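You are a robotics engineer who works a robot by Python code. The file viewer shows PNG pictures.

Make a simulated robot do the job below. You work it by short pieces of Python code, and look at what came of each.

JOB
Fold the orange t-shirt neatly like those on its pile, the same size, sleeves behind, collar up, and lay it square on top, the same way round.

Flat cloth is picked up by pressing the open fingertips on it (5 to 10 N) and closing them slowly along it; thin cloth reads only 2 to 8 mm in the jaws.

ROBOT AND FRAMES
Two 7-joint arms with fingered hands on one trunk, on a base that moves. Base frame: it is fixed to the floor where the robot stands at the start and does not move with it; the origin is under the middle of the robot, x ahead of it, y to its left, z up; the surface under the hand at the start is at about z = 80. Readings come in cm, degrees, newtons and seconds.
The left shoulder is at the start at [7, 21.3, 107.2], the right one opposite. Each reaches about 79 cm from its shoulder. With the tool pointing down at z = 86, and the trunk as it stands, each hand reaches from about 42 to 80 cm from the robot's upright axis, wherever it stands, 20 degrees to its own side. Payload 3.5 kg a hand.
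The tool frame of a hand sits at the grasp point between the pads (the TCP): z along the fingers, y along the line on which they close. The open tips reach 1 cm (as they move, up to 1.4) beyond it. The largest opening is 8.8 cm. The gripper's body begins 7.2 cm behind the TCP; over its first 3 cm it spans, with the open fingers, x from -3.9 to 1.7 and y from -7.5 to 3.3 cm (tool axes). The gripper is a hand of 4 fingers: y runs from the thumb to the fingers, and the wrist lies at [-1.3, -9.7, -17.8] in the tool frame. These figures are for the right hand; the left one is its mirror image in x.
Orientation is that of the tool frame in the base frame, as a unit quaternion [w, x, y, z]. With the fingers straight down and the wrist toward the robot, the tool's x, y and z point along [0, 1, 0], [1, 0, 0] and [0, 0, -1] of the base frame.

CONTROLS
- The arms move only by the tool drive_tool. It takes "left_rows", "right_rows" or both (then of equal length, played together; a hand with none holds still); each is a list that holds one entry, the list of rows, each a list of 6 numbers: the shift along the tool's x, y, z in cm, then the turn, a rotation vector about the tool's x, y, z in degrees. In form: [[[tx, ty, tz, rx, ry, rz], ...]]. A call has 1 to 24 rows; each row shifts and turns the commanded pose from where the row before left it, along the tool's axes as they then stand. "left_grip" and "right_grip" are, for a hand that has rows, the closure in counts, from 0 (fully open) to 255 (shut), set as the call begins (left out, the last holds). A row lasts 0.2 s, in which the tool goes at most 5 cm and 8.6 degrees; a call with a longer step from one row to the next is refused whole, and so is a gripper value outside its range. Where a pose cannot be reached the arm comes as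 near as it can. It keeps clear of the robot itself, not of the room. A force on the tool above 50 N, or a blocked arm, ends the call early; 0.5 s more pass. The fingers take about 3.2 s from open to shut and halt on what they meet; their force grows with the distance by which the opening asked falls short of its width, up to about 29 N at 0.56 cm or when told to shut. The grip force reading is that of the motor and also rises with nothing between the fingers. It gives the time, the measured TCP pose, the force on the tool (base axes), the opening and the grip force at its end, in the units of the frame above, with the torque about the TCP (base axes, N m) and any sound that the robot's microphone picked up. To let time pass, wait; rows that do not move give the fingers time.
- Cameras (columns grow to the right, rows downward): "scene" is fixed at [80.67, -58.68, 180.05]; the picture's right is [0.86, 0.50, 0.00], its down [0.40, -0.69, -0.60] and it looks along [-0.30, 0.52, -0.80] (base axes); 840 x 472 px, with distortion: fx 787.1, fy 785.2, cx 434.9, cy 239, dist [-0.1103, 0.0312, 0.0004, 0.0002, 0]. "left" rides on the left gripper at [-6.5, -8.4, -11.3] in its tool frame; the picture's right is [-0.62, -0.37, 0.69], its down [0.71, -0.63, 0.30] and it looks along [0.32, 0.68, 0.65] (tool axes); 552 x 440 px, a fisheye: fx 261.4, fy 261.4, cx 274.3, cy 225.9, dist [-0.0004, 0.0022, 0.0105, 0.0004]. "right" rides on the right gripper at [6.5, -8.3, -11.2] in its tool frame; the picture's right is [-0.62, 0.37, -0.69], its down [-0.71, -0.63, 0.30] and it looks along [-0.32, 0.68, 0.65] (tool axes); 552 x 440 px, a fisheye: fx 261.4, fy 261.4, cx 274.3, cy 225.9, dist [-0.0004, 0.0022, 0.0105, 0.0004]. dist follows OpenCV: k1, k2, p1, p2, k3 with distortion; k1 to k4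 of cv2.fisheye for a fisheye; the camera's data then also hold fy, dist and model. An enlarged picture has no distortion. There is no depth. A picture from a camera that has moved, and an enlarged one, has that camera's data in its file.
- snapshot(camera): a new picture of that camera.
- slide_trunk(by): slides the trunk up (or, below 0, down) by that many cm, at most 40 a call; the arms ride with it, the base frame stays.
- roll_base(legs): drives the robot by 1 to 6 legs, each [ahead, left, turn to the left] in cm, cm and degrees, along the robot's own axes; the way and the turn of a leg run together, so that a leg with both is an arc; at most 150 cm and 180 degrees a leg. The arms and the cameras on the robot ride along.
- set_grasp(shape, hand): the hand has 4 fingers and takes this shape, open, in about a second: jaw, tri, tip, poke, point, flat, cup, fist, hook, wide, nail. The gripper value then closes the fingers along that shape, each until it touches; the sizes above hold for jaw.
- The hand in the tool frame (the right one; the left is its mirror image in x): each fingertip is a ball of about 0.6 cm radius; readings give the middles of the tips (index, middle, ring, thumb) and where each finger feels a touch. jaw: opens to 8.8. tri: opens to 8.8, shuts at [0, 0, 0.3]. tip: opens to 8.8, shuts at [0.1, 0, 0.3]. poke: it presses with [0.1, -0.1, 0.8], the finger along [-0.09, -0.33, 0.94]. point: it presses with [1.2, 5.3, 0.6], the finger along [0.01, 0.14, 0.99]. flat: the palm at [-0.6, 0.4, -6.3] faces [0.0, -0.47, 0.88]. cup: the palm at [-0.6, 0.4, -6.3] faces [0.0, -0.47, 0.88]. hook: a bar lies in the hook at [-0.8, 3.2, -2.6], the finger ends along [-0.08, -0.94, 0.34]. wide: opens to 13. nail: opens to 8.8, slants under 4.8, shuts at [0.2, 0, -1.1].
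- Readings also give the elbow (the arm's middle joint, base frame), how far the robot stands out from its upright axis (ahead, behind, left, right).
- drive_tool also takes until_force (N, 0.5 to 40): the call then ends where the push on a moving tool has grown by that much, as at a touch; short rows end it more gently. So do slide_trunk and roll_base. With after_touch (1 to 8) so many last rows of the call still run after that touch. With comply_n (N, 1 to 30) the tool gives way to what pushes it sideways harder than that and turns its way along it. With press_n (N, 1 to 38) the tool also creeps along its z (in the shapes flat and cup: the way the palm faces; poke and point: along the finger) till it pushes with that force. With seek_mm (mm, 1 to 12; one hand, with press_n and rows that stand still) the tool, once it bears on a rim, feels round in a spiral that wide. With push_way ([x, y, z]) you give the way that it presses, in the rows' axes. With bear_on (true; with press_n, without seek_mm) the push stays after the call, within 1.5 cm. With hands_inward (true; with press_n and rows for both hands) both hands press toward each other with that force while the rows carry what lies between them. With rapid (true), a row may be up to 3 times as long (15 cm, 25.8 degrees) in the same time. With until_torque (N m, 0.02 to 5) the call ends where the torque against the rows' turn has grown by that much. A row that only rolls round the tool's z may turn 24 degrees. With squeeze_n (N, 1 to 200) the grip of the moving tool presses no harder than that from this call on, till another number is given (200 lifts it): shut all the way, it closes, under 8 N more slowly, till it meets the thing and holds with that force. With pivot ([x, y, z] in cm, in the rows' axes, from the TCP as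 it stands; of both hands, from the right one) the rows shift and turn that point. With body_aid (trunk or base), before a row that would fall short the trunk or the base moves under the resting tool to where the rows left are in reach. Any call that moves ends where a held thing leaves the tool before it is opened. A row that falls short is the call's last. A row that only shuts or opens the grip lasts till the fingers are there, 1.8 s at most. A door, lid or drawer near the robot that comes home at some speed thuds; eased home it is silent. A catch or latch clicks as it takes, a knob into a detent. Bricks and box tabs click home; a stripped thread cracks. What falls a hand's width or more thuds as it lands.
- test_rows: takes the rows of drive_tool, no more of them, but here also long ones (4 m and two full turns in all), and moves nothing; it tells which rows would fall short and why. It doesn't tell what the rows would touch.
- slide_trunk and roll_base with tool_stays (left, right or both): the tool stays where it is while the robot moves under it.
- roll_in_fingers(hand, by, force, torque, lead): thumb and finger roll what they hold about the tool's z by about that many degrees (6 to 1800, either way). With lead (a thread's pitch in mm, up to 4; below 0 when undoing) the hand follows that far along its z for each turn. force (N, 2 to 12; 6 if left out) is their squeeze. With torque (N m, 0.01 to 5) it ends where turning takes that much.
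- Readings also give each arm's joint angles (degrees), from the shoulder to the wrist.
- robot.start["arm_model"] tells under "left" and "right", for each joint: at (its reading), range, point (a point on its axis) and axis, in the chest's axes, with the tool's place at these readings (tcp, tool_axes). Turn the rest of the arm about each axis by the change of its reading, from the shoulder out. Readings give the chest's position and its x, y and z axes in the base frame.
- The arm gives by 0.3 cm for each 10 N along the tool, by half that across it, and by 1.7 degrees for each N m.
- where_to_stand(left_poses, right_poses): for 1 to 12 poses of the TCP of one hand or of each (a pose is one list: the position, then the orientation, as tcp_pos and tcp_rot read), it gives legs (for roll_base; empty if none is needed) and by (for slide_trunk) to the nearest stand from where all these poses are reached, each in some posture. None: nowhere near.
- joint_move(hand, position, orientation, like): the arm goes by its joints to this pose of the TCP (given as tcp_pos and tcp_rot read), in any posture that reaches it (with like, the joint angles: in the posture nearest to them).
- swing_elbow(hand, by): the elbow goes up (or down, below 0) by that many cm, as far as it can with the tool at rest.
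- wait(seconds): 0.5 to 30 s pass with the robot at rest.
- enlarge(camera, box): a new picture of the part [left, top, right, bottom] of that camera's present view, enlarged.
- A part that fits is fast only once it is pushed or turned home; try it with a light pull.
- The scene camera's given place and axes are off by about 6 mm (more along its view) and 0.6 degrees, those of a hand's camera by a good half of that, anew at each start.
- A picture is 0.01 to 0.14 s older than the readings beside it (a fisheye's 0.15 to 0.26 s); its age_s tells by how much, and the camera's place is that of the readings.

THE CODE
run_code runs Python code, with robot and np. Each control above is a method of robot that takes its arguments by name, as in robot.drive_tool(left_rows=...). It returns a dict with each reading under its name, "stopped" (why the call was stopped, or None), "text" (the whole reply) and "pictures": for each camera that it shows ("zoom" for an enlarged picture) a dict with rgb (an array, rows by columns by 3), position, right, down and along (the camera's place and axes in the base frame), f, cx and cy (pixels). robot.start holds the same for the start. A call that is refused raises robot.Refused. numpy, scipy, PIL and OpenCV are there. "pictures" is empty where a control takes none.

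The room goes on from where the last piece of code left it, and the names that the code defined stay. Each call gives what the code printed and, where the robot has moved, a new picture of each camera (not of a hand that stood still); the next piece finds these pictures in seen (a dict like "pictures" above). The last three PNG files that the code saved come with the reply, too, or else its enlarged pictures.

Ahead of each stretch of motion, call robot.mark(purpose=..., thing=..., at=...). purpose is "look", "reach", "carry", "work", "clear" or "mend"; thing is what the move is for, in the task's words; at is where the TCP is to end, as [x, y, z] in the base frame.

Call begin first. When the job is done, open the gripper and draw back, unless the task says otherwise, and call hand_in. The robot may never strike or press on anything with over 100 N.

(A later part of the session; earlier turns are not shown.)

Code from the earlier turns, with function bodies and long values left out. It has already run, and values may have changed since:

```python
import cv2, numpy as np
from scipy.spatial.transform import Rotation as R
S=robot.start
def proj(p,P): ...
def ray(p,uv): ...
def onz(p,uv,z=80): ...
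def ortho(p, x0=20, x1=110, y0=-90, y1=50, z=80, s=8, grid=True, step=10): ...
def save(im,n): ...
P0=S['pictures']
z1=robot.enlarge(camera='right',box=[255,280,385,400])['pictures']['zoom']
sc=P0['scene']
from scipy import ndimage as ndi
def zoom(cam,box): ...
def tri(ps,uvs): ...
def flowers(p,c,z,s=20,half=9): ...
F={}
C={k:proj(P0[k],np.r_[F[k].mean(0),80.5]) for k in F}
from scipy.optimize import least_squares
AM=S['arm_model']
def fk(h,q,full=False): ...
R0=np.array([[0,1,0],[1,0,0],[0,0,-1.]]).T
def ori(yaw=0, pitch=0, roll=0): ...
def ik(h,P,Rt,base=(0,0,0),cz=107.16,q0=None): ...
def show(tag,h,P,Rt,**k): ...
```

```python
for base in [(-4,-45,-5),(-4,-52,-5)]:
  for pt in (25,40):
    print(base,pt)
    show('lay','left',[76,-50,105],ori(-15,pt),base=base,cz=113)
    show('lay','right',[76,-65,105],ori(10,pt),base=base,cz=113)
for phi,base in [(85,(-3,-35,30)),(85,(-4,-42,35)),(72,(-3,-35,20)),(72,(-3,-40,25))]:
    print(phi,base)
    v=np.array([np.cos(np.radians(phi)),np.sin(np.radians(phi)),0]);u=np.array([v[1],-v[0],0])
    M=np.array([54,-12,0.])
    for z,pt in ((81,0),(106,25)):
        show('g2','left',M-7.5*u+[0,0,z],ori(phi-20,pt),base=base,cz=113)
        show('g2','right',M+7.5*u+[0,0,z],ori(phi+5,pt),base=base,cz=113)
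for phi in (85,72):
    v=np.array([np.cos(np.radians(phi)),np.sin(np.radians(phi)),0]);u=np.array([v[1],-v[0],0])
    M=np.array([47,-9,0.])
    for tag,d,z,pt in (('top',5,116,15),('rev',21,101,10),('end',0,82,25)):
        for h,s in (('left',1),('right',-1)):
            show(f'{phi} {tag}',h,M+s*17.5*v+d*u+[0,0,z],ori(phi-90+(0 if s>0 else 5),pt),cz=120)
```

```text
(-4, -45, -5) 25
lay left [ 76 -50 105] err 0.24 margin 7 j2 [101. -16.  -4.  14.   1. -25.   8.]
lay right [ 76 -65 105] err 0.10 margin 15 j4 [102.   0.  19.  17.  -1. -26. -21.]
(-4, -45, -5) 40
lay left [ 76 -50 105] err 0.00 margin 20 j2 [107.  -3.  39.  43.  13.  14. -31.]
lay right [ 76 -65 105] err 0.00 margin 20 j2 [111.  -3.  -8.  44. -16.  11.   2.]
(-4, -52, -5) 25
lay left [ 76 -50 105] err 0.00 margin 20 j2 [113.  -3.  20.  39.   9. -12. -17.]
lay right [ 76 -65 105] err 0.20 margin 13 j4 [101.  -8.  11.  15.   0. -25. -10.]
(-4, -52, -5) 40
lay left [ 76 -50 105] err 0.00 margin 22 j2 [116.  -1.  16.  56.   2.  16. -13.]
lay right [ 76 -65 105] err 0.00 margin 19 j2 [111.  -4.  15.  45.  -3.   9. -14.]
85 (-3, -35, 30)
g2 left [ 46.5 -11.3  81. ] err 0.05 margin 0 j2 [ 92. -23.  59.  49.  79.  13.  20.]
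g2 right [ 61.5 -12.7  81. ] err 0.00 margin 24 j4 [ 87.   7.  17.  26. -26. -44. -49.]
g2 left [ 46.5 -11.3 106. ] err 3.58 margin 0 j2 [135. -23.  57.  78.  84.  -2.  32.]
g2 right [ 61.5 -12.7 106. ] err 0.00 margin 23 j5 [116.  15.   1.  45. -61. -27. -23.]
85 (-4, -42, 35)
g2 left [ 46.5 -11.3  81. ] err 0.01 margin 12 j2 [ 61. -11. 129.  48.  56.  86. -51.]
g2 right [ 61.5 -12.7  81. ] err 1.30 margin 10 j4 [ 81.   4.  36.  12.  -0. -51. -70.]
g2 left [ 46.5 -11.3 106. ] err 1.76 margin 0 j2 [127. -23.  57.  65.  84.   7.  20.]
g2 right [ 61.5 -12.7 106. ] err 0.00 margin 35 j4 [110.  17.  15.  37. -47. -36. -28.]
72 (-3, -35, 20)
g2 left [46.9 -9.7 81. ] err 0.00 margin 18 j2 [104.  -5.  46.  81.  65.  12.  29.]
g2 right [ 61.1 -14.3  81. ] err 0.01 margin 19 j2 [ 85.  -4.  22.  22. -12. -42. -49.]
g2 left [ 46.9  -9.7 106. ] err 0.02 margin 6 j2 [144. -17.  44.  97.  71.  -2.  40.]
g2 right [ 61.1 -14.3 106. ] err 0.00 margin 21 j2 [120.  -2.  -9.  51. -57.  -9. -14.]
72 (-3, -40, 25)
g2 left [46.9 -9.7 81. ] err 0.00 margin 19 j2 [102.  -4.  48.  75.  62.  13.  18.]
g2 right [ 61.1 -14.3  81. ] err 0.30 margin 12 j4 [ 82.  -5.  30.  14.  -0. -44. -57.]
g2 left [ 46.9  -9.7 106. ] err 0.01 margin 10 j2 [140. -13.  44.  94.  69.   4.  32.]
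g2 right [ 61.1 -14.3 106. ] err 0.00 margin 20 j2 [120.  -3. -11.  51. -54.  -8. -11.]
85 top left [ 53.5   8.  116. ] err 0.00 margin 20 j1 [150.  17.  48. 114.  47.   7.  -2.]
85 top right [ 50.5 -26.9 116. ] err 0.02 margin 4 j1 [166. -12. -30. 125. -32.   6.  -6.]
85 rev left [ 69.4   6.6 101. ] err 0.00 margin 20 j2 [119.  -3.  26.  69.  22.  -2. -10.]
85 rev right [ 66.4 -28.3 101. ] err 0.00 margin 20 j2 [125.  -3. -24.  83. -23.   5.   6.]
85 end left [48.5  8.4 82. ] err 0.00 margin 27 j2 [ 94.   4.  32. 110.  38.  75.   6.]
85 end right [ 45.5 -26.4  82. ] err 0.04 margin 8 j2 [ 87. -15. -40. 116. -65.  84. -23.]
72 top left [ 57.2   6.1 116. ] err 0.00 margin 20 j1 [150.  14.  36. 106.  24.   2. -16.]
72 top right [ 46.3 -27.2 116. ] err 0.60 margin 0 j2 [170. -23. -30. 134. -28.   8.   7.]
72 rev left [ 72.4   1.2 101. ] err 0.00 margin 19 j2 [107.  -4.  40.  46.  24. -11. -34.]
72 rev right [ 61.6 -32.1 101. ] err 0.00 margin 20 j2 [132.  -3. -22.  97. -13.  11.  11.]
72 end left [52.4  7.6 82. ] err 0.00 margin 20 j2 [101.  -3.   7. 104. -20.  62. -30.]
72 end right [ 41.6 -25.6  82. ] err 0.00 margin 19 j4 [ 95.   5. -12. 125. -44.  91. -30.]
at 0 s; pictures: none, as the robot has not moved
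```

```python
from scipy.spatial.transform import Slerp
last=dict(S)
def qR(q): return R.from_quat([q[1],q[2],q[3],q[0]]).as_matrix()
def Rq(M): q=R.from_matrix(M).as_quat(); return [float(q[3]),float(q[0]),float(q[1]),float(q[2])]
def pose(h): return np.array(last[h+'_tcp_pos'],float),qR(last[h+'_tcp_rot'])
def rows_of(start,poses):
    P,M=start;out=[]
    for P2,M2 in poses:
        out.append([float(x) for x in np.r_[M.T@(np.array(P2)-P),np.degrees(R.from_matrix(M.T@M2).as_rotvec())]]);P,M=np.array(P2,float),M2
    return out
def ease(n,k=0.6):
    t=np.arange(1,n+1)/n; return (1-k)*t+k*(1-np.cos(np.pi*t))/2
def line(a,b,n,k=0.6):
    sl=Slerp([0,1],R.from_matrix([a[1],b[1]]))
    return [(np.array(a[0])+(np.array(b[0])-np.array(a[0]))*t,sl(min(t,1)).as_matrix()) for t in ease(n,k)]
def rep(r,hs=('left','right')):
    print('t',r['time'],'stopped',r['stopped'],'base',r['robot x, y, heading'],'chest',r['chest position'])
    for h in hs: print(h,r[h+'_tcp_pos'],'F',r[h+'_wrist_force'],'open',r[h+'_opening'],'gf',r[h+'_gripper_force'],'q',r[h+'_joint angles'])
def upd(r):
    last.update({k:v for k,v in r.items() if k not in('pictures',)});return r
def args(L,Rr):
    a={}
    if L is not None:a['left_rows']=[rows_of(pose('left'),L)]
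    if Rr is not None:a['right_rows']=[rows_of(pose('right'),Rr)]
    return a
def drive(L=None,Rr=None,**k):
    r=upd(robot.drive_tool(**args(L,Rr),**k));rep(r);return r
def test(L=None,Rr=None):
    r=robot.test_rows(**args(L,Rr));print(r['text']);return r
def axes(phi):
    v=np.array([np.cos(np.radians(phi)),np.sin(np.radians(phi)),0]);return np.array([v[1],-v[0],0]),v
u,v=axes(85);O=np.array([60.9,-1.0,0])
gl=O-9.6*u+10*v;gr=O-9.6*u-25.6*v
L=line(pose('left'),(gl+[0,0,85],ori(-5)),8);Rr=line(pose('right'),(gr+[0,0,85],ori(-5)),8)
test(L,Rr)
robot.mark(purpose='reach',thing='orange t-shirt, shoulder and hem',at=[float(x) for x in gl+[0,0,81]])
r=drive(L,Rr,left_grip=110,right_grip=110)
print(r['text'])
```

```text
every row is in reach
left fingertips at the last pose, as now bent (base frame): [[56.9, 8.9, 84.9], [57.2, 10.3, 84.8], [57.3, 11.7, 85.1], [47.1, 10.3, 85.0]]
right fingertips at the last pose, as now bent (base frame): [[53.9, -25.6, 84.9], [53.9, -27.0, 84.8], [53.8, -28.4, 85.1], [44.0, -25.2, 85.0]]
t 2.7 stopped None base [0.12, 0.16, 0.0] chest [0.36, -0.04, 107.19]
left [52.13, 9.8, 85.03] F [0.0, 0.1, 0.2] open 5.07 gf 0.0 q [137.7, 1.5, 23.8, 114.2, 21.3, 11.9, 4.0]
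right [49.03, -25.67, 85.06] F [0.0, 0.1, 0.1] open 5.04 gf 0.2 q [141.5, -9.3, -19.7, 124.2, -19.3, 17.6, 1.9]
time: 2.7
left_tcp_pos: [52.13, 9.8, 85.03]
left_tcp_rot: [0.001, 0.736, 0.677, -0.001]
left_wrist_force: [0.0, 0.1, 0.2]
left_moment: [0.0, 0.0, 0.0]
left_opening: 5.07
left_gripper_force: 0.0
left_shape: jaw
left_fingertips: [[-0.56, 3.04, 0.34], [0.92, 3.09, 0.25], [2.35, 3.24, 0.04], [-0.01, -3.08, 0.28]]
left_joint angles: [137.7, 1.5, 23.8, 114.2, 21.3, 11.9, 4.0]
left_elbow: [28.78, 20.89, 127.3]
right_tcp_pos: [49.03, -25.67, 85.06]
right_tcp_rot: [-0.001, 0.738, 0.675, 0.0]
right_wrist_force: [0.0, 0.1, 0.1]
right_moment: [-0.01, 0.02, -0.01]
right_opening: 5.04
right_gripper_force: 0.2
right_shape: jaw
right_fingertips: [[0.42, 3.08, 0.38], [-0.92, 3.09, 0.25], [-2.27, 3.23, 0.03], [0.01, -3.05, 0.39]]
right_joint angles: [141.5, -9.3, -19.7, 124.2, -19.3, 17.6, 1.9]
right_elbow: [27.42, -17.49, 128.39]
left joints allow a turn about the tool's z of: [240.0, -70.0]
right joints allow a turn about the tool's z of: [10.0, -200.0]
trunk travel left (down, up): [-63.5, 20.5]
robot x, y, heading: [0.12, 0.16, 0.0]
stands out: [58.0, 26.0, 27.0, 30.0]
chest position: [0.36, -0.04, 107.19]
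chest axes: [[1.0, 0.0, -0.0033], [0.0, 1.0, 0.0002], [0.0033, -0.0002, 1.0]]
at 3 s; pictures: scene, right, left
```

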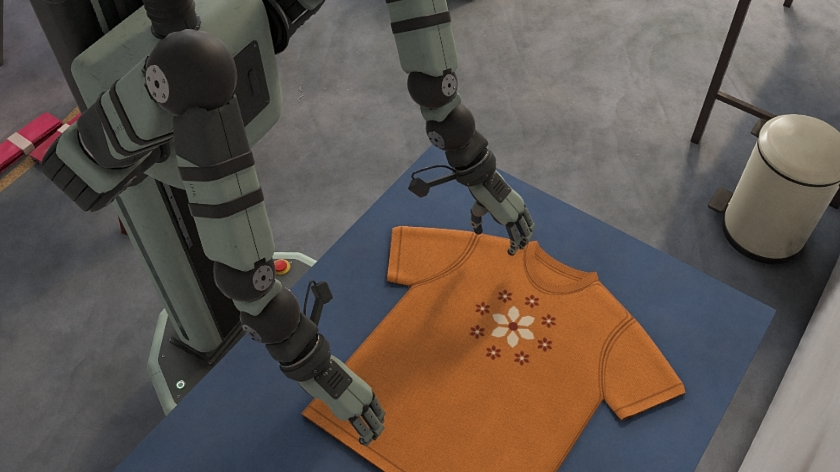

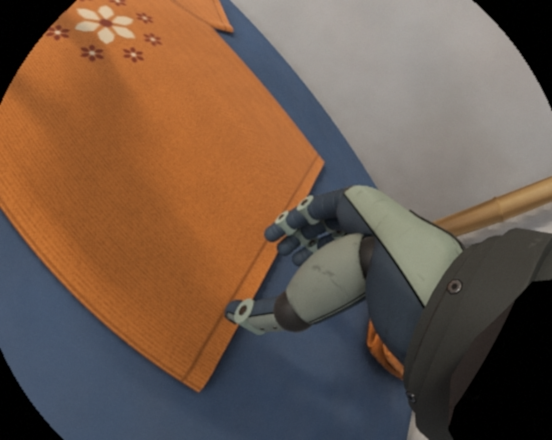

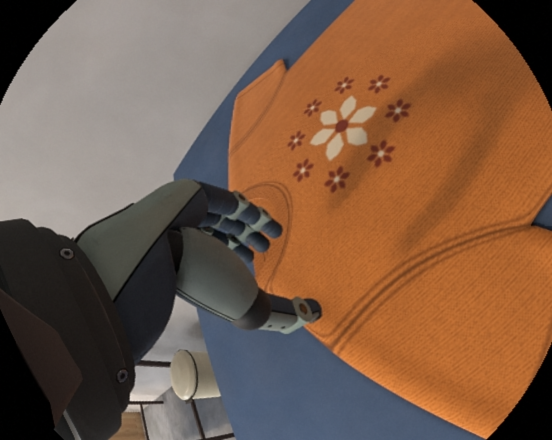

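```python
P1=dict(seen)
print('hem near corner',tri([P0['right'],P1['right']],[[115.5,330],[199.5,392]]))
print('hem far corner',tri([P0['right'],P1['right']],[[255,187],[324.5,162]]))
print('print R',tri([P0['right'],P1['right']],[[87.5,87.5],[105,23]]))
print('print L',tri([P0['left'],P1['left']],[[431.5,215.5],[342,125]]))
def markpt(im,P,x1,y1,s,col=(0,255,0)):
    cv2.circle(im,(int((y1-P[1])*s),int((x1-P[0])*s)),4,col,1)
ims=[]
for h,(x0,x1,y0,y1) in (('left',(35,70,-8,20)),('right',(35,70,-35,-7))):
    im=ortho(P1[h],x0,x1,y0,y1,80.5,20,step=5)
    P,M=pose(h)
    for t in last[h+'_fingertips']: markpt(im,P+M@np.array(t),x1,y1,20)
    markpt(im,P,x1,y1,20,(255,255,255));ims.append(im)
save(np.hstack(ims),'g.png')
```

```text
hem near corner (array([ 41.56, -27.84,  80.15]), [0.04275872328237453, 0.04275872328235815])
hem far corner (array([ 74.01, -31.18,  79.94]), [0.06544375499310602, 0.0654437549930784])
print R (array([61.59, -0.26, 79.13]), [0.01775589084700282, 0.01775589084699127])
print L (array([61.3 , -0.55, 80.52]), [0.0677350804839111, 0.06773508048391415])
at 3 s; pictures: g.png
```

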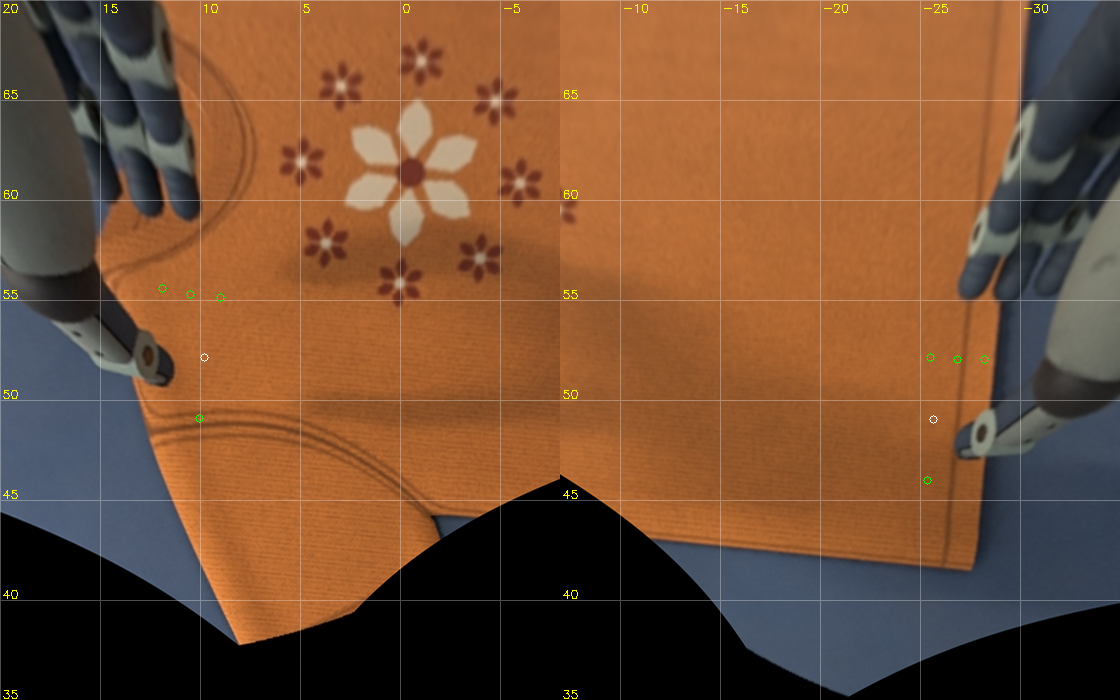

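```python
L=line(pose('left'),([52.5,10.7,82.0],ori(-5)),3);Rr=line(pose('right'),([48.55,-25.6,82.0],ori(-5)),3)
r=drive(L,Rr)
Z=lambda n:[[[0,0,0,0,0,0]]*n]
r=upd(robot.drive_tool(left_rows=Z(5),right_rows=Z(5),press_n=7));rep(r)
print(r['text'])
```

```text
t 3.7 stopped None base [0.12, 0.16, 0.0] chest [0.38, -0.04, 107.18]
left [52.53, 10.79, 82.04] F [0.0, 0.1, 0.2] open 5.07 gf 0.1 q [132.8, 2.0, 21.5, 112.7, 19.2, 15.7, 1.4]
right [48.53, -25.61, 82.05] F [0.1, 0.1, 0.0] open 5.04 gf 0.1 q [136.4, -8.4, -18.9, 124.2, -18.4, 22.9, 1.7]
t 5.0 stopped None base [0.12, 0.16, 0.0] chest [0.17, -0.01, 107.2]
left [52.55, 10.72, 81.38] F [-0.1, -0.1, 6.5] open 5.04 gf 0.1 q [131.3, 1.6, 21.3, 112.1, 19.0, 17.1, 1.6]
right [48.59, -25.6, 81.28] F [0.3, 0.1, 7.8] open 5.01 gf 0.1 q [134.6, -8.1, -18.6, 123.4, -18.0, 24.2, 1.9]
time: 5.0
left_tcp_pos: [52.55, 10.72, 81.38]
left_tcp_rot: [0.004, 0.738, 0.674, 0.002]
left_wrist_force: [-0.1, -0.1, 6.5]
left_mean force: [-0.03, -0.04, 3.2]
left_moment: [0.0, -0.08, 0.01]
left_opening: 5.04
left_gripper_force: 0.1
left_shape: jaw
left_fingertips: [[-0.6, 3.08, 0.34], [0.92, 3.09, 0.25], [2.35, 3.24, 0.04], [0.03, -3.2, 0.31]]
left_joint angles: [131.3, 1.6, 21.3, 112.1, 19.0, 17.1, 1.6]
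left_elbow: [30.99, 21.08, 124.68]
right_tcp_pos: [48.59, -25.6, 81.28]
right_tcp_rot: [0.002, 0.738, 0.675, 0.002]
right_wrist_force: [0.3, 0.1, 7.8]
right_mean force: [0.26, 0.19, 2.59]
right_moment: [-0.04, 0.02, -0.01]
right_opening: 5.01
right_gripper_force: 0.1
right_shape: jaw
right_fingertips: [[0.42, 3.08, 0.38], [-0.92, 3.09, 0.25], [-2.27, 3.23, 0.03], [0.01, -3.05, 0.39]]
right_joint angles: [134.6, -8.1, -18.6, 123.4, -18.0, 24.2, 1.9]
right_elbow: [29.79, -18.01, 125.91]
left joints allow a turn about the tool's z of: [240.0, -90.0]
right joints allow a turn about the tool's z of: [20.0, -220.0]
trunk travel left (down, up): [-63.5, 20.5]
robot x, y, heading: [0.12, 0.16, 0.0]
stands out: [58.0, 26.0, 27.0, 30.0]
chest position: [0.17, -0.01, 107.2]
chest axes: [[1.0, 0.0, -0.0015], [0.0, 1.0, 0.0], [0.0015, 0.0, 1.0]]
at 5 s; pictures: scene, right, left
```

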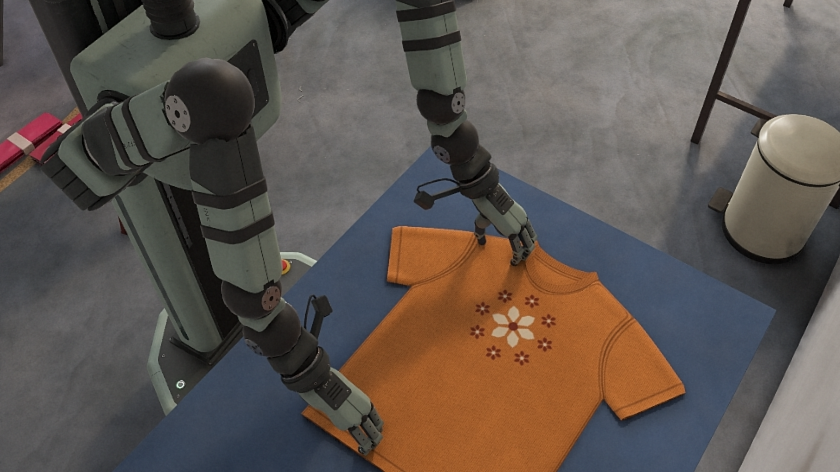

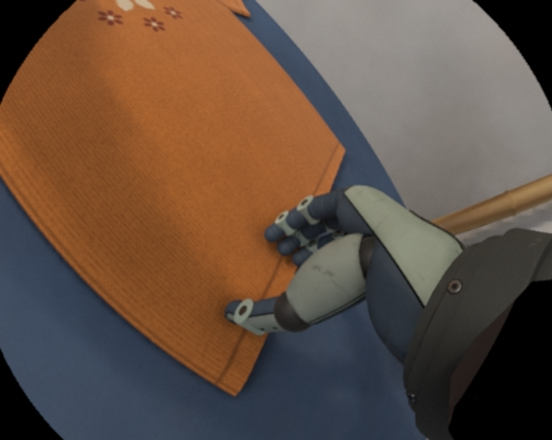

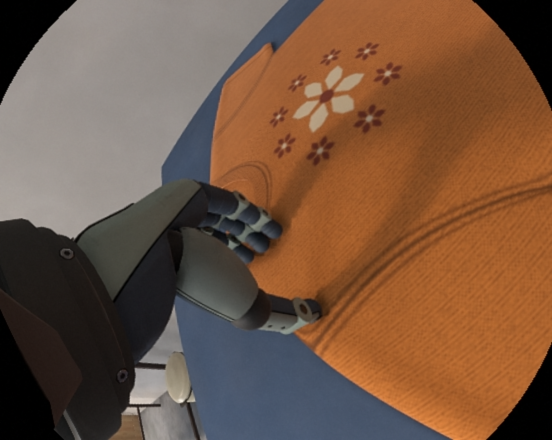

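```python
r=upd(robot.drive_tool(left_rows=Z(12),right_rows=Z(12),press_n=7,left_grip=255,right_grip=255));rep(r)
print(r['text'])
```

```text
t 10.4 stopped None base [0.12, 0.16, 0.0] chest [0.13, -0.02, 107.18]
left [52.51, 10.73, 81.4] F [-1.7, -0.8, 7.3] open 0.39 gf 28.9 q [131.3, 1.3, 21.3, 111.9, 19.2, 16.7, 1.6]
right [48.47, -25.57, 81.2] F [-1.3, 0.3, 5.7] open 0.0 gf 28.7 q [134.5, -8.1, -18.5, 123.3, -18.0, 24.0, 1.9]
time: 10.4
left_tcp_pos: [52.51, 10.73, 81.4]
left_tcp_rot: [0.0, 0.739, 0.674, 0.004]
left_wrist_force: [-1.7, -0.8, 7.3]
left_mean force: [-1.32, -0.37, 6.77]
left_moment: [0.03, -0.02, -0.03]
left_opening: 0.39
left_gripper_force: 28.9
left_shape: jaw
left_fingertips: [[-0.28, 0.99, 0.06], [0.88, 0.46, 0.34], [2.33, 0.36, -0.05], [-0.17, -0.43, 0.27]]
left_joint angles: [131.3, 1.3, 21.3, 111.9, 19.2, 16.7, 1.6]
left_elbow: [30.91, 20.9, 124.69]
right_tcp_pos: [48.47, -25.57, 81.2]
right_tcp_rot: [-0.001, 0.737, 0.676, 0.001]
right_wrist_force: [-1.3, 0.3, 5.7]
right_mean force: [-2.21, 0.39, 6.73]
right_moment: [0.04, 0.06, 0.03]
right_opening: 0.0
right_gripper_force: 28.7
right_shape: jaw
right_fingertips: [[0.56, -0.4, 0.1], [-0.95, -0.26, 0.23], [-2.3, -0.18, -0.07], [0.13, -1.61, 0.21]]
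right_joint angles: [134.5, -8.1, -18.5, 123.3, -18.0, 24.0, 1.9]
right_elbow: [29.8, -18.11, 125.81]
left joints allow a turn about the tool's z of: [240.0, -90.0]
right joints allow a turn about the tool's z of: [20.0, -220.0]
trunk travel left (down, up): [-63.5, 20.5]
robot x, y, heading: [0.12, 0.16, 0.0]
stands out: [56.0, 26.0, 27.0, 30.0]
chest position: [0.13, -0.02, 107.18]
chest axes: [[1.0, 0.0001, -0.0011], [-0.0001, 1.0, 0.0001], [0.0011, -0.0001, 1.0]]
at 11 s; pictures: scene, right, left
```

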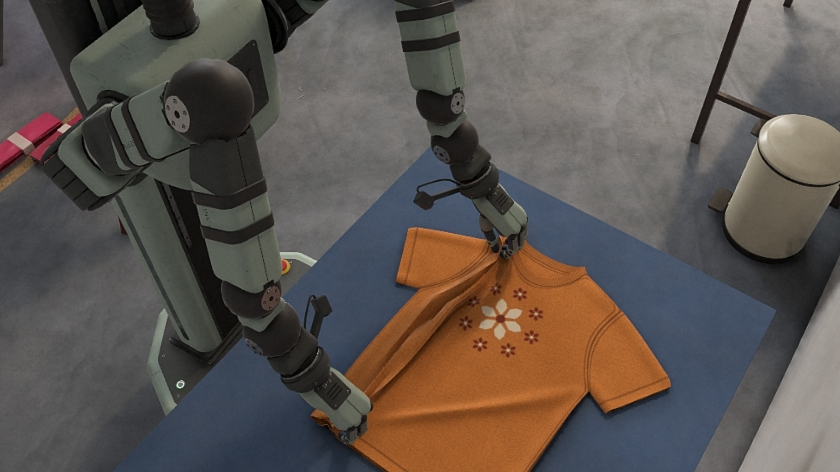

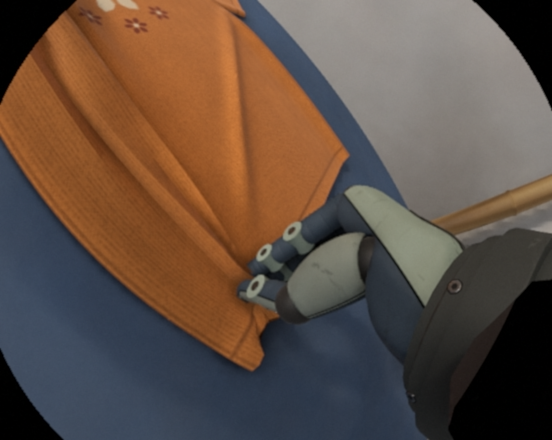

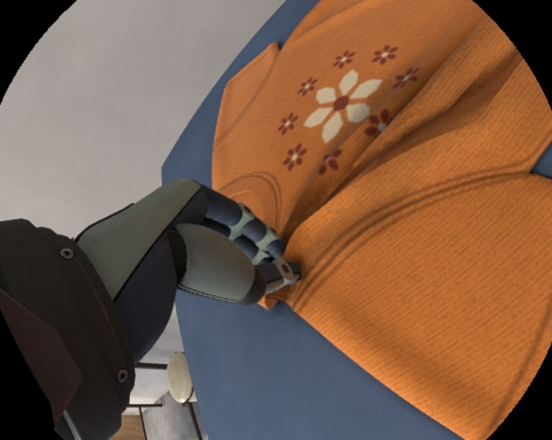

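```python
save(zoom('right',[200,220,340,380])['rgb'],'a.png');save(zoom('left',[220,200,340,330])['rgb'],'b.png');save(zoom('scene',[280,200,600,472])['rgb'],'c.png')
```

```text
at 11 s; pictures: a.png, b.png, c.png
```

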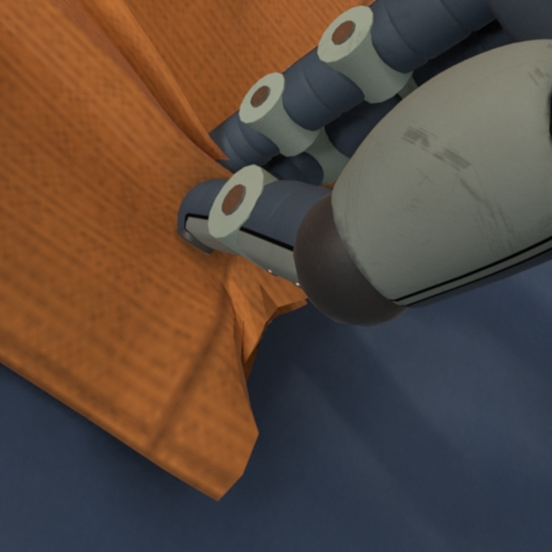

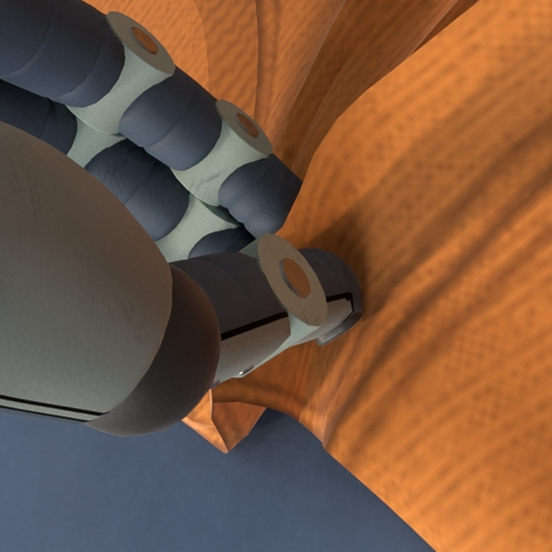

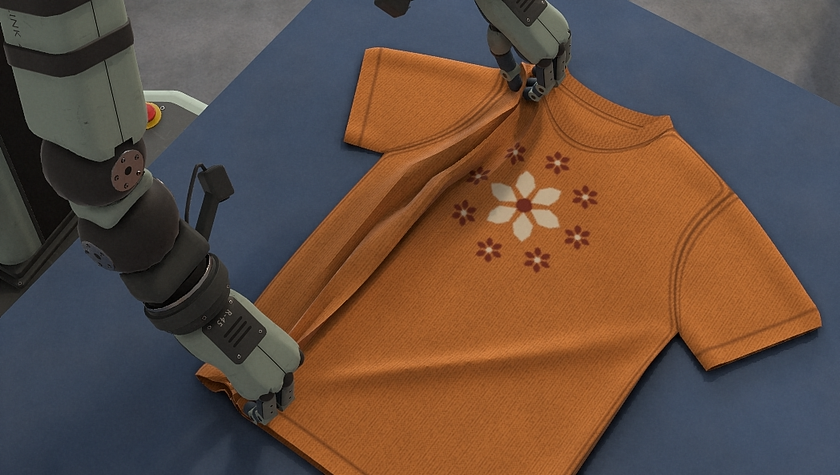

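```python
robot.mark(purpose='work',thing='orange t-shirt: lift by the first fold line',at=[56.,6.,114.])
L=line(pose('left'),([52.6,10.75,87],ori(-5)),5);Rr=line(pose('right'),([49.3,-25.7,87],ori(-5)),5)
r=drive(L,Rr)
print(r['left_fingertips'],r['right_fingertips'])
```

```text
t 12.6 stopped None base [0.12, 0.16, 0.0] chest [0.3, -0.02, 107.19]
left [52.61, 10.79, 86.66] F [0.1, -0.3, -0.3] open 0.24 gf 29.0 q [140.1, 3.1, 22.8, 113.6, 20.3, 8.7, 1.9]
right [49.3, -25.72, 86.7] F [0.3, 0.1, 0.1] open 0.0 gf 29.0 q [144.3, -9.6, -19.6, 124.2, -18.8, 15.1, 1.9]
[[-0.43, 1.08, 0.14], [0.88, 0.46, 0.34], [2.31, 0.29, 0.01], [-0.27, -0.21, 0.15]] [[0.56, -0.4, 0.1], [-0.95, -0.26, 0.23], [-2.3, -0.18, -0.07], [0.13, -1.61, 0.21]]
at 13 s; pictures: scene, right, left
```

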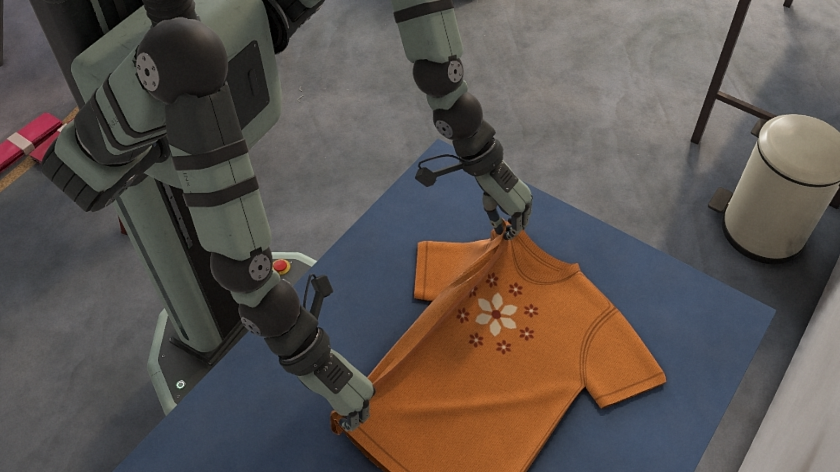

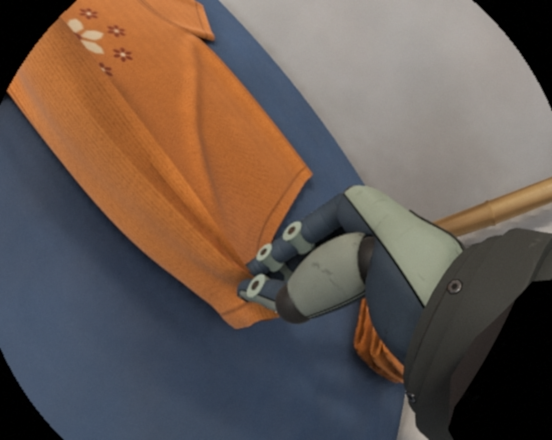

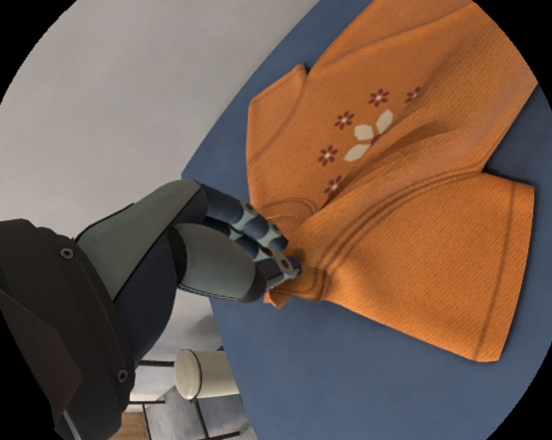

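```python
r=upd(robot.slide_trunk(by=13));rep(r)
L=line(pose('left'),([51.3,10.5,115],ori(-5)),9);Rr=line(pose('right'),([48.2,-26.0,115],ori(-5)),9)
t=test(L,Rr)
if 'every row is in reach' in t['text']: r=drive(L,Rr)
```

```text
t 15.0 stopped None base [0.12, 0.16, 0.0] chest [0.42, -0.03, 120.14]
left [52.64, 10.78, 99.56] F [0.3, -0.4, -0.2] open 0.24 gf 29.2 q [140.0, 3.3, 23.1, 113.8, 20.6, 8.9, 1.8]
right [49.4, -25.77, 99.62] F [0.1, 0.2, -0.6] open 0.0 gf 28.9 q [144.3, -9.6, -19.8, 124.1, -19.0, 15.0, 1.9]
every row is in reach
left fingertips at the last pose, as now bent (base frame): [[52.3, 10.0, 114.9], [51.8, 11.4, 114.6], [51.7, 12.8, 115.1], [51.0, 10.3, 115.0]]
right fingertips at the last pose, as now bent (base frame): [[47.8, -25.4, 114.9], [47.8, -26.8, 114.8], [47.8, -28.2, 115.0], [46.5, -25.7, 114.8]]
t 17.8 stopped None base [0.12, 0.16, 0.0] chest [0.28, -0.01, 120.13]
left [51.29, 10.54, 115.09] F [-0.1, -0.5, -0.4] open 0.18 gf 28.7 q [161.9, 7.1, 26.8, 111.4, 23.3, -15.7, 0.0]
right [48.19, -25.92, 115.02] F [0.2, 0.4, -0.7] open 0.0 gf 28.8 q [168.4, -11.8, -23.1, 120.7, -22.7, -13.4, 2.2]
at 18 s; pictures: scene, right, left
```

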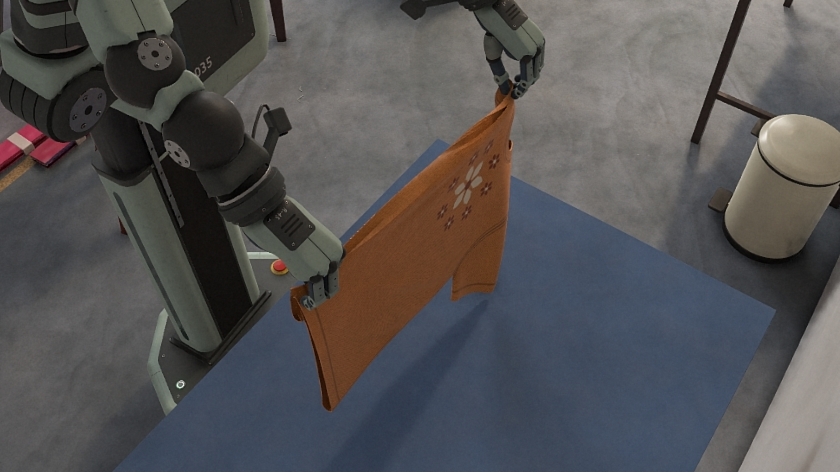

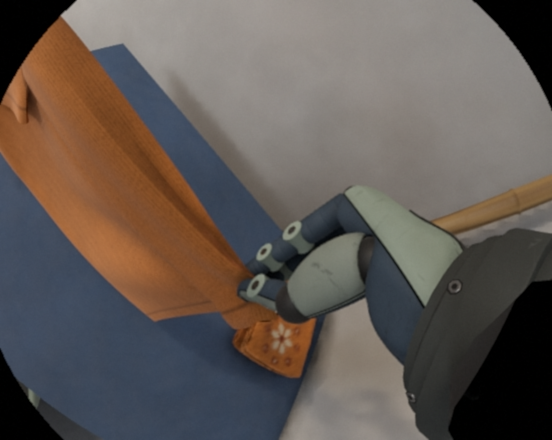

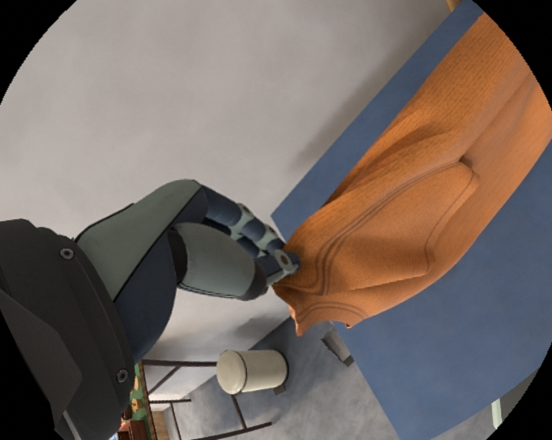

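```python
P2=dict(seen)
zp=zoom('right',[220,295,335,395]);save(np.hstack([zp['rgb'][:480],cv2.resize(ortho(zp,45,80,-75,-40,84,16,step=5),(480,480))[:zp['rgb'][:480].shape[0]]]),'a.png')
zl=zoom('left',[260,280,552,440]);zs=zoom('scene',[260,70,580,430])
save(zl['rgb'],'b.png');save(zs['rgb'],'c.png')
print(onz(P2['left'],[[325,335],[345,366],[355,362],[338,330]],2),onz(P2['left'],[[495,400],[497,425]],20),onz(P2['right'],[[30,390],[38,405]],20))
```

```text
[[90.76 68.8   2.  ]
 [69.68 69.3   2.  ]
 [67.93 63.36  2.  ]
 [87.69 60.72  2.  ]] [[15.15 20.25 20.  ]
 [ 7.03 25.23 20.  ]] [[  9.49 -20.44  20.  ]
 [  6.33 -25.33  20.  ]]
at 19 s; pictures: a.png, b.png, c.png
```

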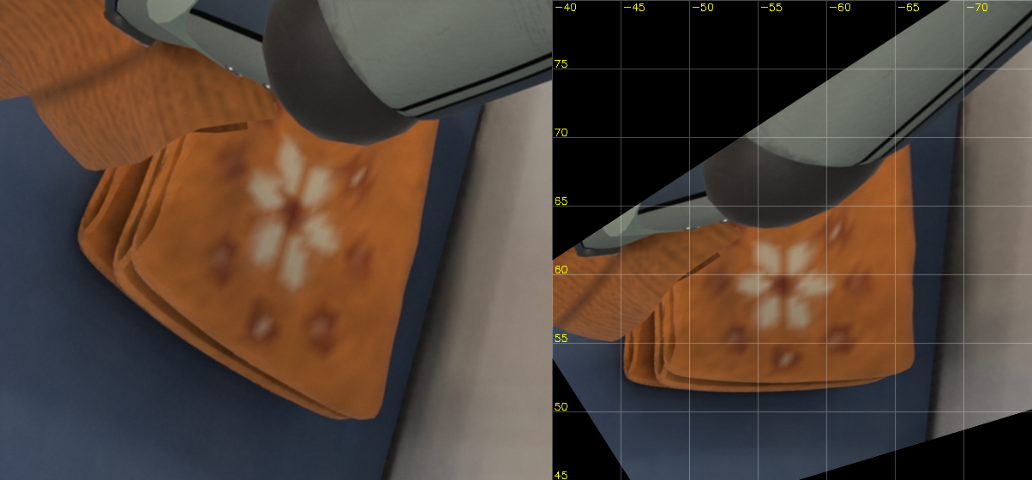

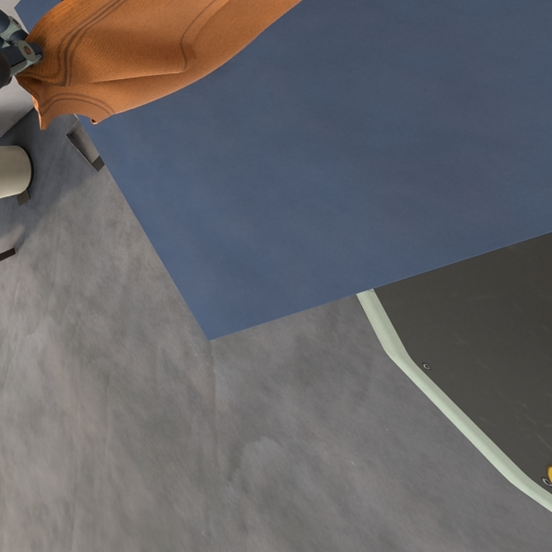

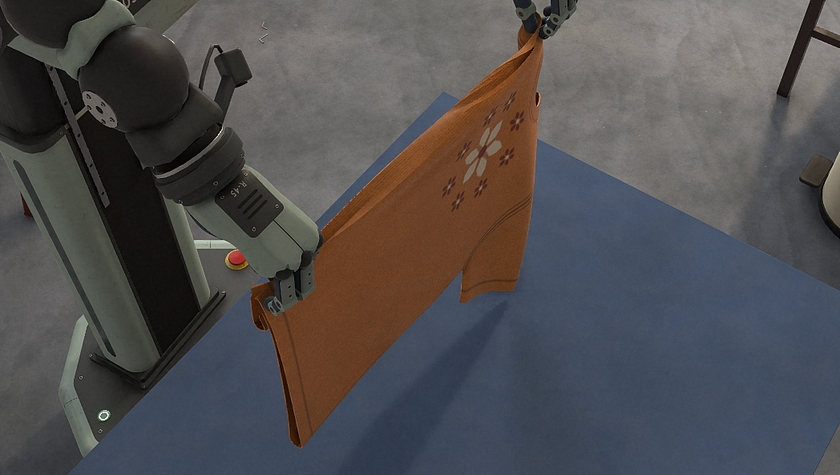

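```python
print('pile centre',tri([z1,zp],[[290,212],[295,212]]))
print('pile near right',tri([z1,zp],[[370,441],[375,416]]))
print('pile near left',tri([z1,zp],[[146,238],[133,260]]))
print('pile flower A',tri([z1,zp],[[269,331],[263,327]]),'D',tri([z1,zp],[[345,184],[358,177]]))
def pinch(h):
    P,M=pose(h);t=np.array(last[h+'_fingertips']);return P+M@((t[0]+t[1])/4+t[3]/2)
a,b=pinch('left'),pinch('right');print(a,b)
def onplane(p,uv,A,n):
    d=ray(p,uv);o=np.array(p['position']);return o+d*(((A-o)@n)/(d@n))[:,None]
vv=(a-b);vv[2]=0;vv/=np.linalg.norm(vv);n=np.array([vv[1],-vv[0],0])
print(onplane(zs,[[300,445],[463,302],[515,290],[463,272],[483,152],[541,32],[275,305]],a,n))
print('hem corner',tri([zs,P2['right']],[[300,445],[156,321]]))
def vortho(p,A,vv,s0,s1,z0,z1,s=16):
    ss=s0+(np.arange(int((s1-s0)*s))+.5)/s;zz=z1-(np.arange(int((z1-z0)*s))+.5)/s
    SS,ZZ=np.meshgrid(ss,zz);Pw=np.array([A[0],A[1],0])+SS[...,None]*vv+ZZ[...,None]*np.array([0,0,1.])
    uv=proj(p,Pw).astype(np.float32);im=cv2.remap(np.ascontiguousarray(p['rgb']),uv[...,0],uv[...,1],cv2.INTER_CUBIC)
    for z in range(int(np.ceil(z0/5)*5),int(z1),5):
        cv2.line(im,(0,int((z1-z)*s)),(im.shape[1],int((z1-z)*s)),(200,200,200),1);cv2.putText(im,str(z),(2,int((z1-z)*s)-2),0,.4,(255,255,0),1)
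    return im
save(vortho(zs,b,vv,-8,45,76,120),'a.png')
save(zoom('left',[260,80,520,345])['rgb'],'b.png')
```

```text
pile centre (array([ 59.1 , -56.39,  84.61]), [0.09050028885255643, 0.09050028885256643])
pile near right (array([ 53.18, -65.55,  84.51]), [0.09101679446870946, 0.09101679446871348])
pile near left (array([ 52.83, -47.76,  84.98]), [0.1663396652863789, 0.16633966528637914])
pile flower A (array([ 53.54, -56.19,  84.98]), [0.09730355115880109, 0.09730355115878772]) D (array([ 62.59, -59.67,  85.  ]), [0.06710712989021173, 0.06710712989018938])
[ 51.71  10.44 114.96] [ 47.22 -25.87 114.83]
[[ 46.95 -28.05  86.13]
 [ 50.31  -0.86  78.15]
 [ 51.79  11.07  66.14]
 [ 50.29  -1.06  84.65]
 [ 50.63   1.74 102.63]
 [ 51.75  10.77 111.98]
 [ 47.07 -27.07 110.58]]
hem corner (array([ 47.58, -29.05,  88.56]), [0.3195003099010902, 0.3195003099010958])
at 19 s; pictures: a.png, b.png
```

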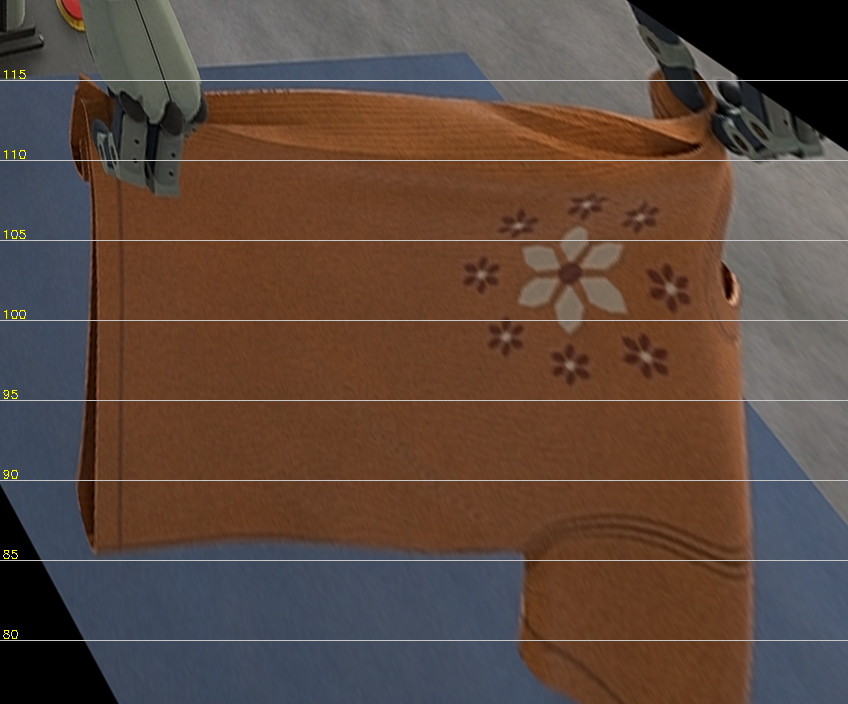

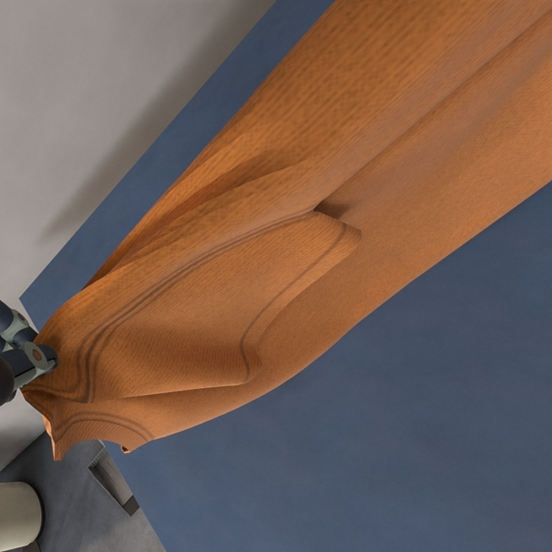

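```python
def tips(rd,h):
    P=np.array(rd[h+'_tcp_pos']);M=qR(rd[h+'_tcp_rot']);return P+np.array(rd[h+'_fingertips'])@M.T
def crop(p,pts,c,half=30,k=7):
    x0,y0=int(c[0]-half),int(c[1]-half)
    M=np.array([[k,0,-x0*k+ (k-1)/2],[0,k,-y0*k+(k-1)/2]],float)
    im=cv2.warpAffine(np.ascontiguousarray(p['rgb']),M,(2*half*k,2*half*k),flags=cv2.INTER_CUBIC)
    for q in proj(p,pts): cv2.circle(im,tuple(int(t) for t in M@np.r_[q,1]),5,(0,255,0),1)
    return im
ims=[]
for p,rd in ((P0['scene'],S),(P2['scene'],last)):
    row=[]
    for h in ('left','right'):
        t=tips(rd,h);c=proj(p,t).mean(0);print(h,proj(p,t).tolist(),c);row.append(crop(p,t,c,45,6))
    ims.append(np.hstack(row))
save(np.vstack(ims),'a.png')
print('table near-left',onz(zl,[[210,340]],80),'far-left',onz(P2['left'],[[272,216]],80),onz(P2['right'],[[124,44]],80))
```

```text
left [[561.6860283514064, 167.91848798882918], [566.6748174701385, 162.0263099666566], [570.8578016759602, 153.32975179268075], [496.18708266232983, 137.66012335079458]] [548.85 155.23]
right [[350.0412955314792, 388.43915935393056], [344.6248694400872, 398.90591910517196], [336.8179314645692, 407.64723033098477], [278.14896986490425, 351.52367904708535]] [327.41 386.63]
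left [[516.7696321297724, 80.8651988667819], [516.0434663555632, 74.60555383542174], [521.7996436497253, 65.80217695232497], [509.0945093958496, 76.52127986593823]] [515.93  74.45]
right [[319.3746189033693, 269.593393186324], [310.95520284255673, 281.15034471004185], [302.3934767119657, 289.13732381999347], [307.6512967273189, 267.46264944769723]] [310.09 276.84]
table near-left [[32.13 28.16 80.  ]] far-left [[95.51 22.08 80.  ]] [[94.59 20.72 80.  ]]
at 19 s; pictures: a.png
```

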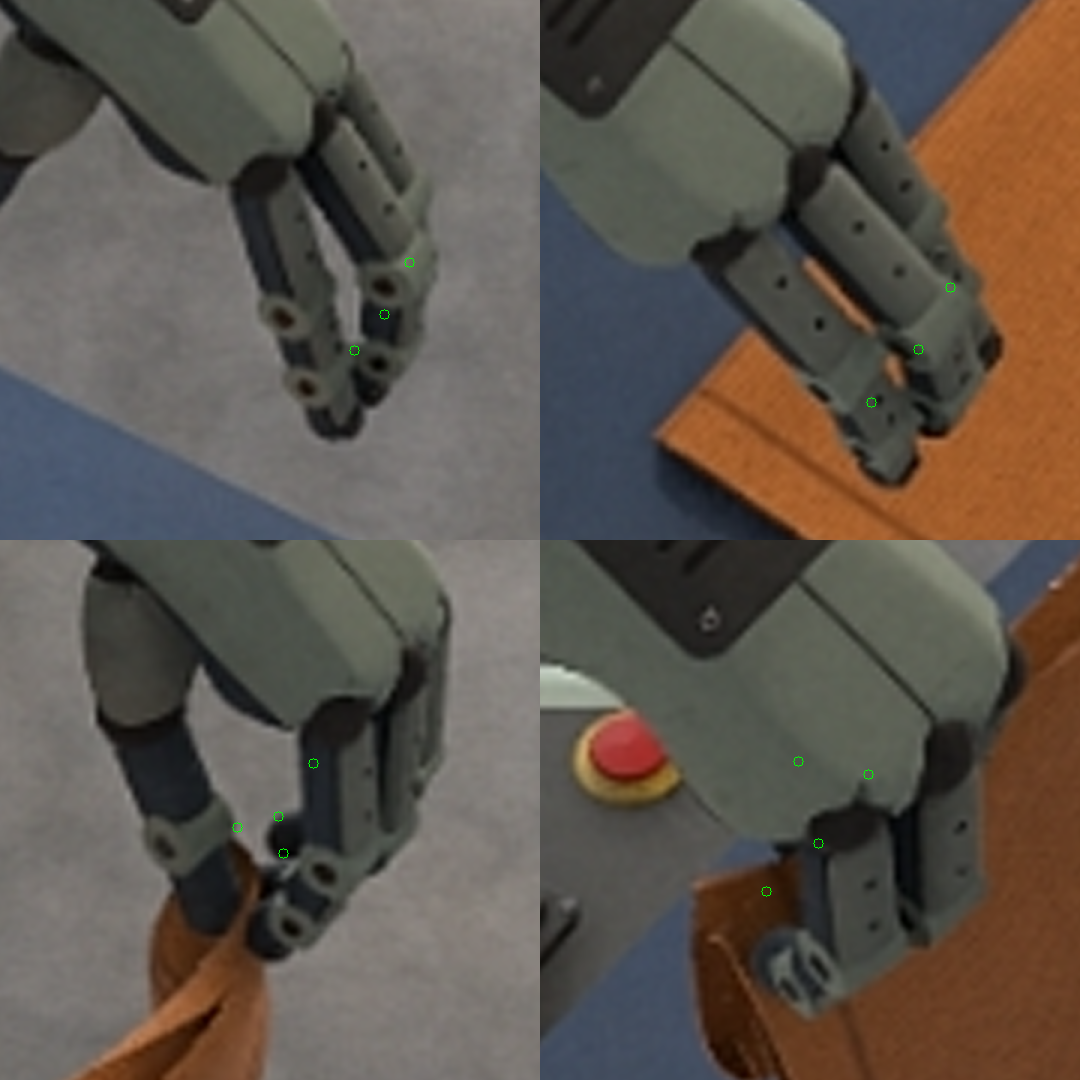

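```python
W=[tips(S,'left')[0],tips(S,'left')[3],tips(S,'right')[2],tips(S,'right')[1],tips(last,'left')[0],tips(last,'left')[3],tips(last,'right')[2],[61.1,-.7,80.4],[41.6,-27.8,80.3],[32.1,27.7,80],[95,21.4,80]]
U=[[558.1,179.3],[494,149],[339.1,417.3],[346.6,409.3],[514.6,94.4],[504.6,90.3],[304.3,299.8],[513.5,326],[302,414],[439,139],[776,311]]
def adj(p,x):
    q=dict(p);Rm=R.from_rotvec(np.radians(x[3:])).as_matrix();q['position']=np.array(p['position'])+x[:3]
    for k in('right','down','along'):q[k]=Rm@np.array(p[k])
    return q
rs=least_squares(lambda x:np.r_[(proj(adj(sc,x),np.array(W))-U).ravel()/2,x[:3]/1.0,x[3:]/0.8],np.zeros(6))
XS=rs.x;print(XS,(rs.fun[:-6]*2).reshape(-1,2))
SC=lambda p:adj(p,XS)
zs2=SC(zs)
print(onplane(zs2,[[300,445],[463,302],[515,290],[463,272],[483,152],[541,32],[275,305]],a,n))
print('hem corner',tri([zs2,P2['right']],[[300,445],[156,321]]))
save(vortho(zs2,b,vv,-8,45,76,120),'a.png')
```

```text
[-0.44  0.11  1.97 -0.11 -0.04 -0.51] [[-0.06 -2.08]
 [-0.82 -1.58]
 [-0.46 -0.47]
 [-0.39 -1.23]
 [-1.33 -2.06]
 [ 1.07 -2.22]
 [ 0.08  2.11]
 [ 1.81  2.18]
 [ 1.35  0.5 ]
 [ 0.43  2.08]
 [-1.58  3.02]]
[[ 46.97 -27.93  88.35]
 [ 50.36  -0.49  79.66]
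 [ 51.86  11.66  67.23]
 [ 50.33  -0.69  86.2 ]
 [ 50.68   2.16 104.21]
 [ 51.82  11.36 113.44]
 [ 47.09 -26.93 112.74]]
hem corner (array([ 47.31, -28.67,  89.98]), [0.3095028788709484, 0.30950287887094197])
at 19 s; pictures: a.png
```

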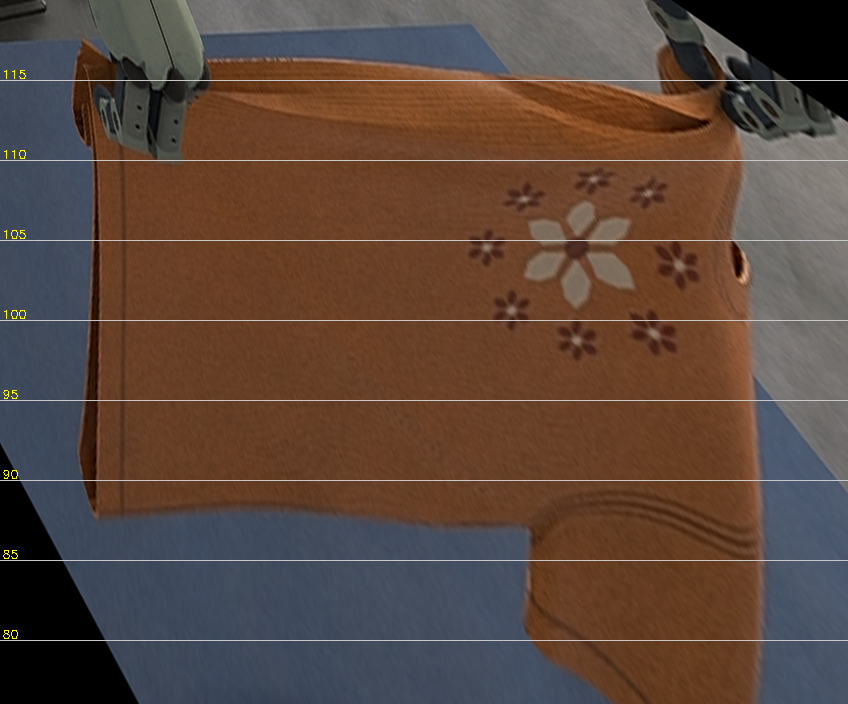

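```python
robot.mark(purpose='work',thing='orange t-shirt: lay the far side down first',at=[72.,3.,98.])
L=line(pose('left'),([47.0,10.6,117.3],ori(-3)),5);Rr=line(pose('right'),([47.8,-26.0,115.3],ori(-3)),5)
t=test(L,Rr)
if 'every row is in reach' in t['text']: r=drive(L,Rr)
zs=SC(zoom('scene',[260,50,580,430]));save(zs['rgb'],'a.png')
```

```text
every row is in reach
left fingertips at the last pose, as now bent (base frame): [[48.1, 10.3, 117.1], [47.3, 11.5, 116.9], [47.3, 12.9, 117.3], [46.9, 10.1, 117.3]]
right fingertips at the last pose, as now bent (base frame): [[47.4, -25.5, 115.2], [47.4, -26.9, 115.1], [47.5, -28.3, 115.3], [46.1, -25.8, 115.1]]
t 20.3 stopped None base [0.12, 0.16, 0.0] chest [0.26, -0.01, 120.14]
left [46.93, 10.65, 117.3] F [0.1, -0.7, -0.4] open 0.18 gf 28.8 q [169.0, 10.8, 32.5, 118.7, 30.3, -17.5, 3.4]
right [47.82, -26.04, 115.29] F [0.0, 0.5, -0.1] open 0.0 gf 28.2 q [169.1, -11.2, -23.6, 121.0, -23.6, -13.7, -0.3]
at 21 s; pictures: scene, right, left, a.png
```

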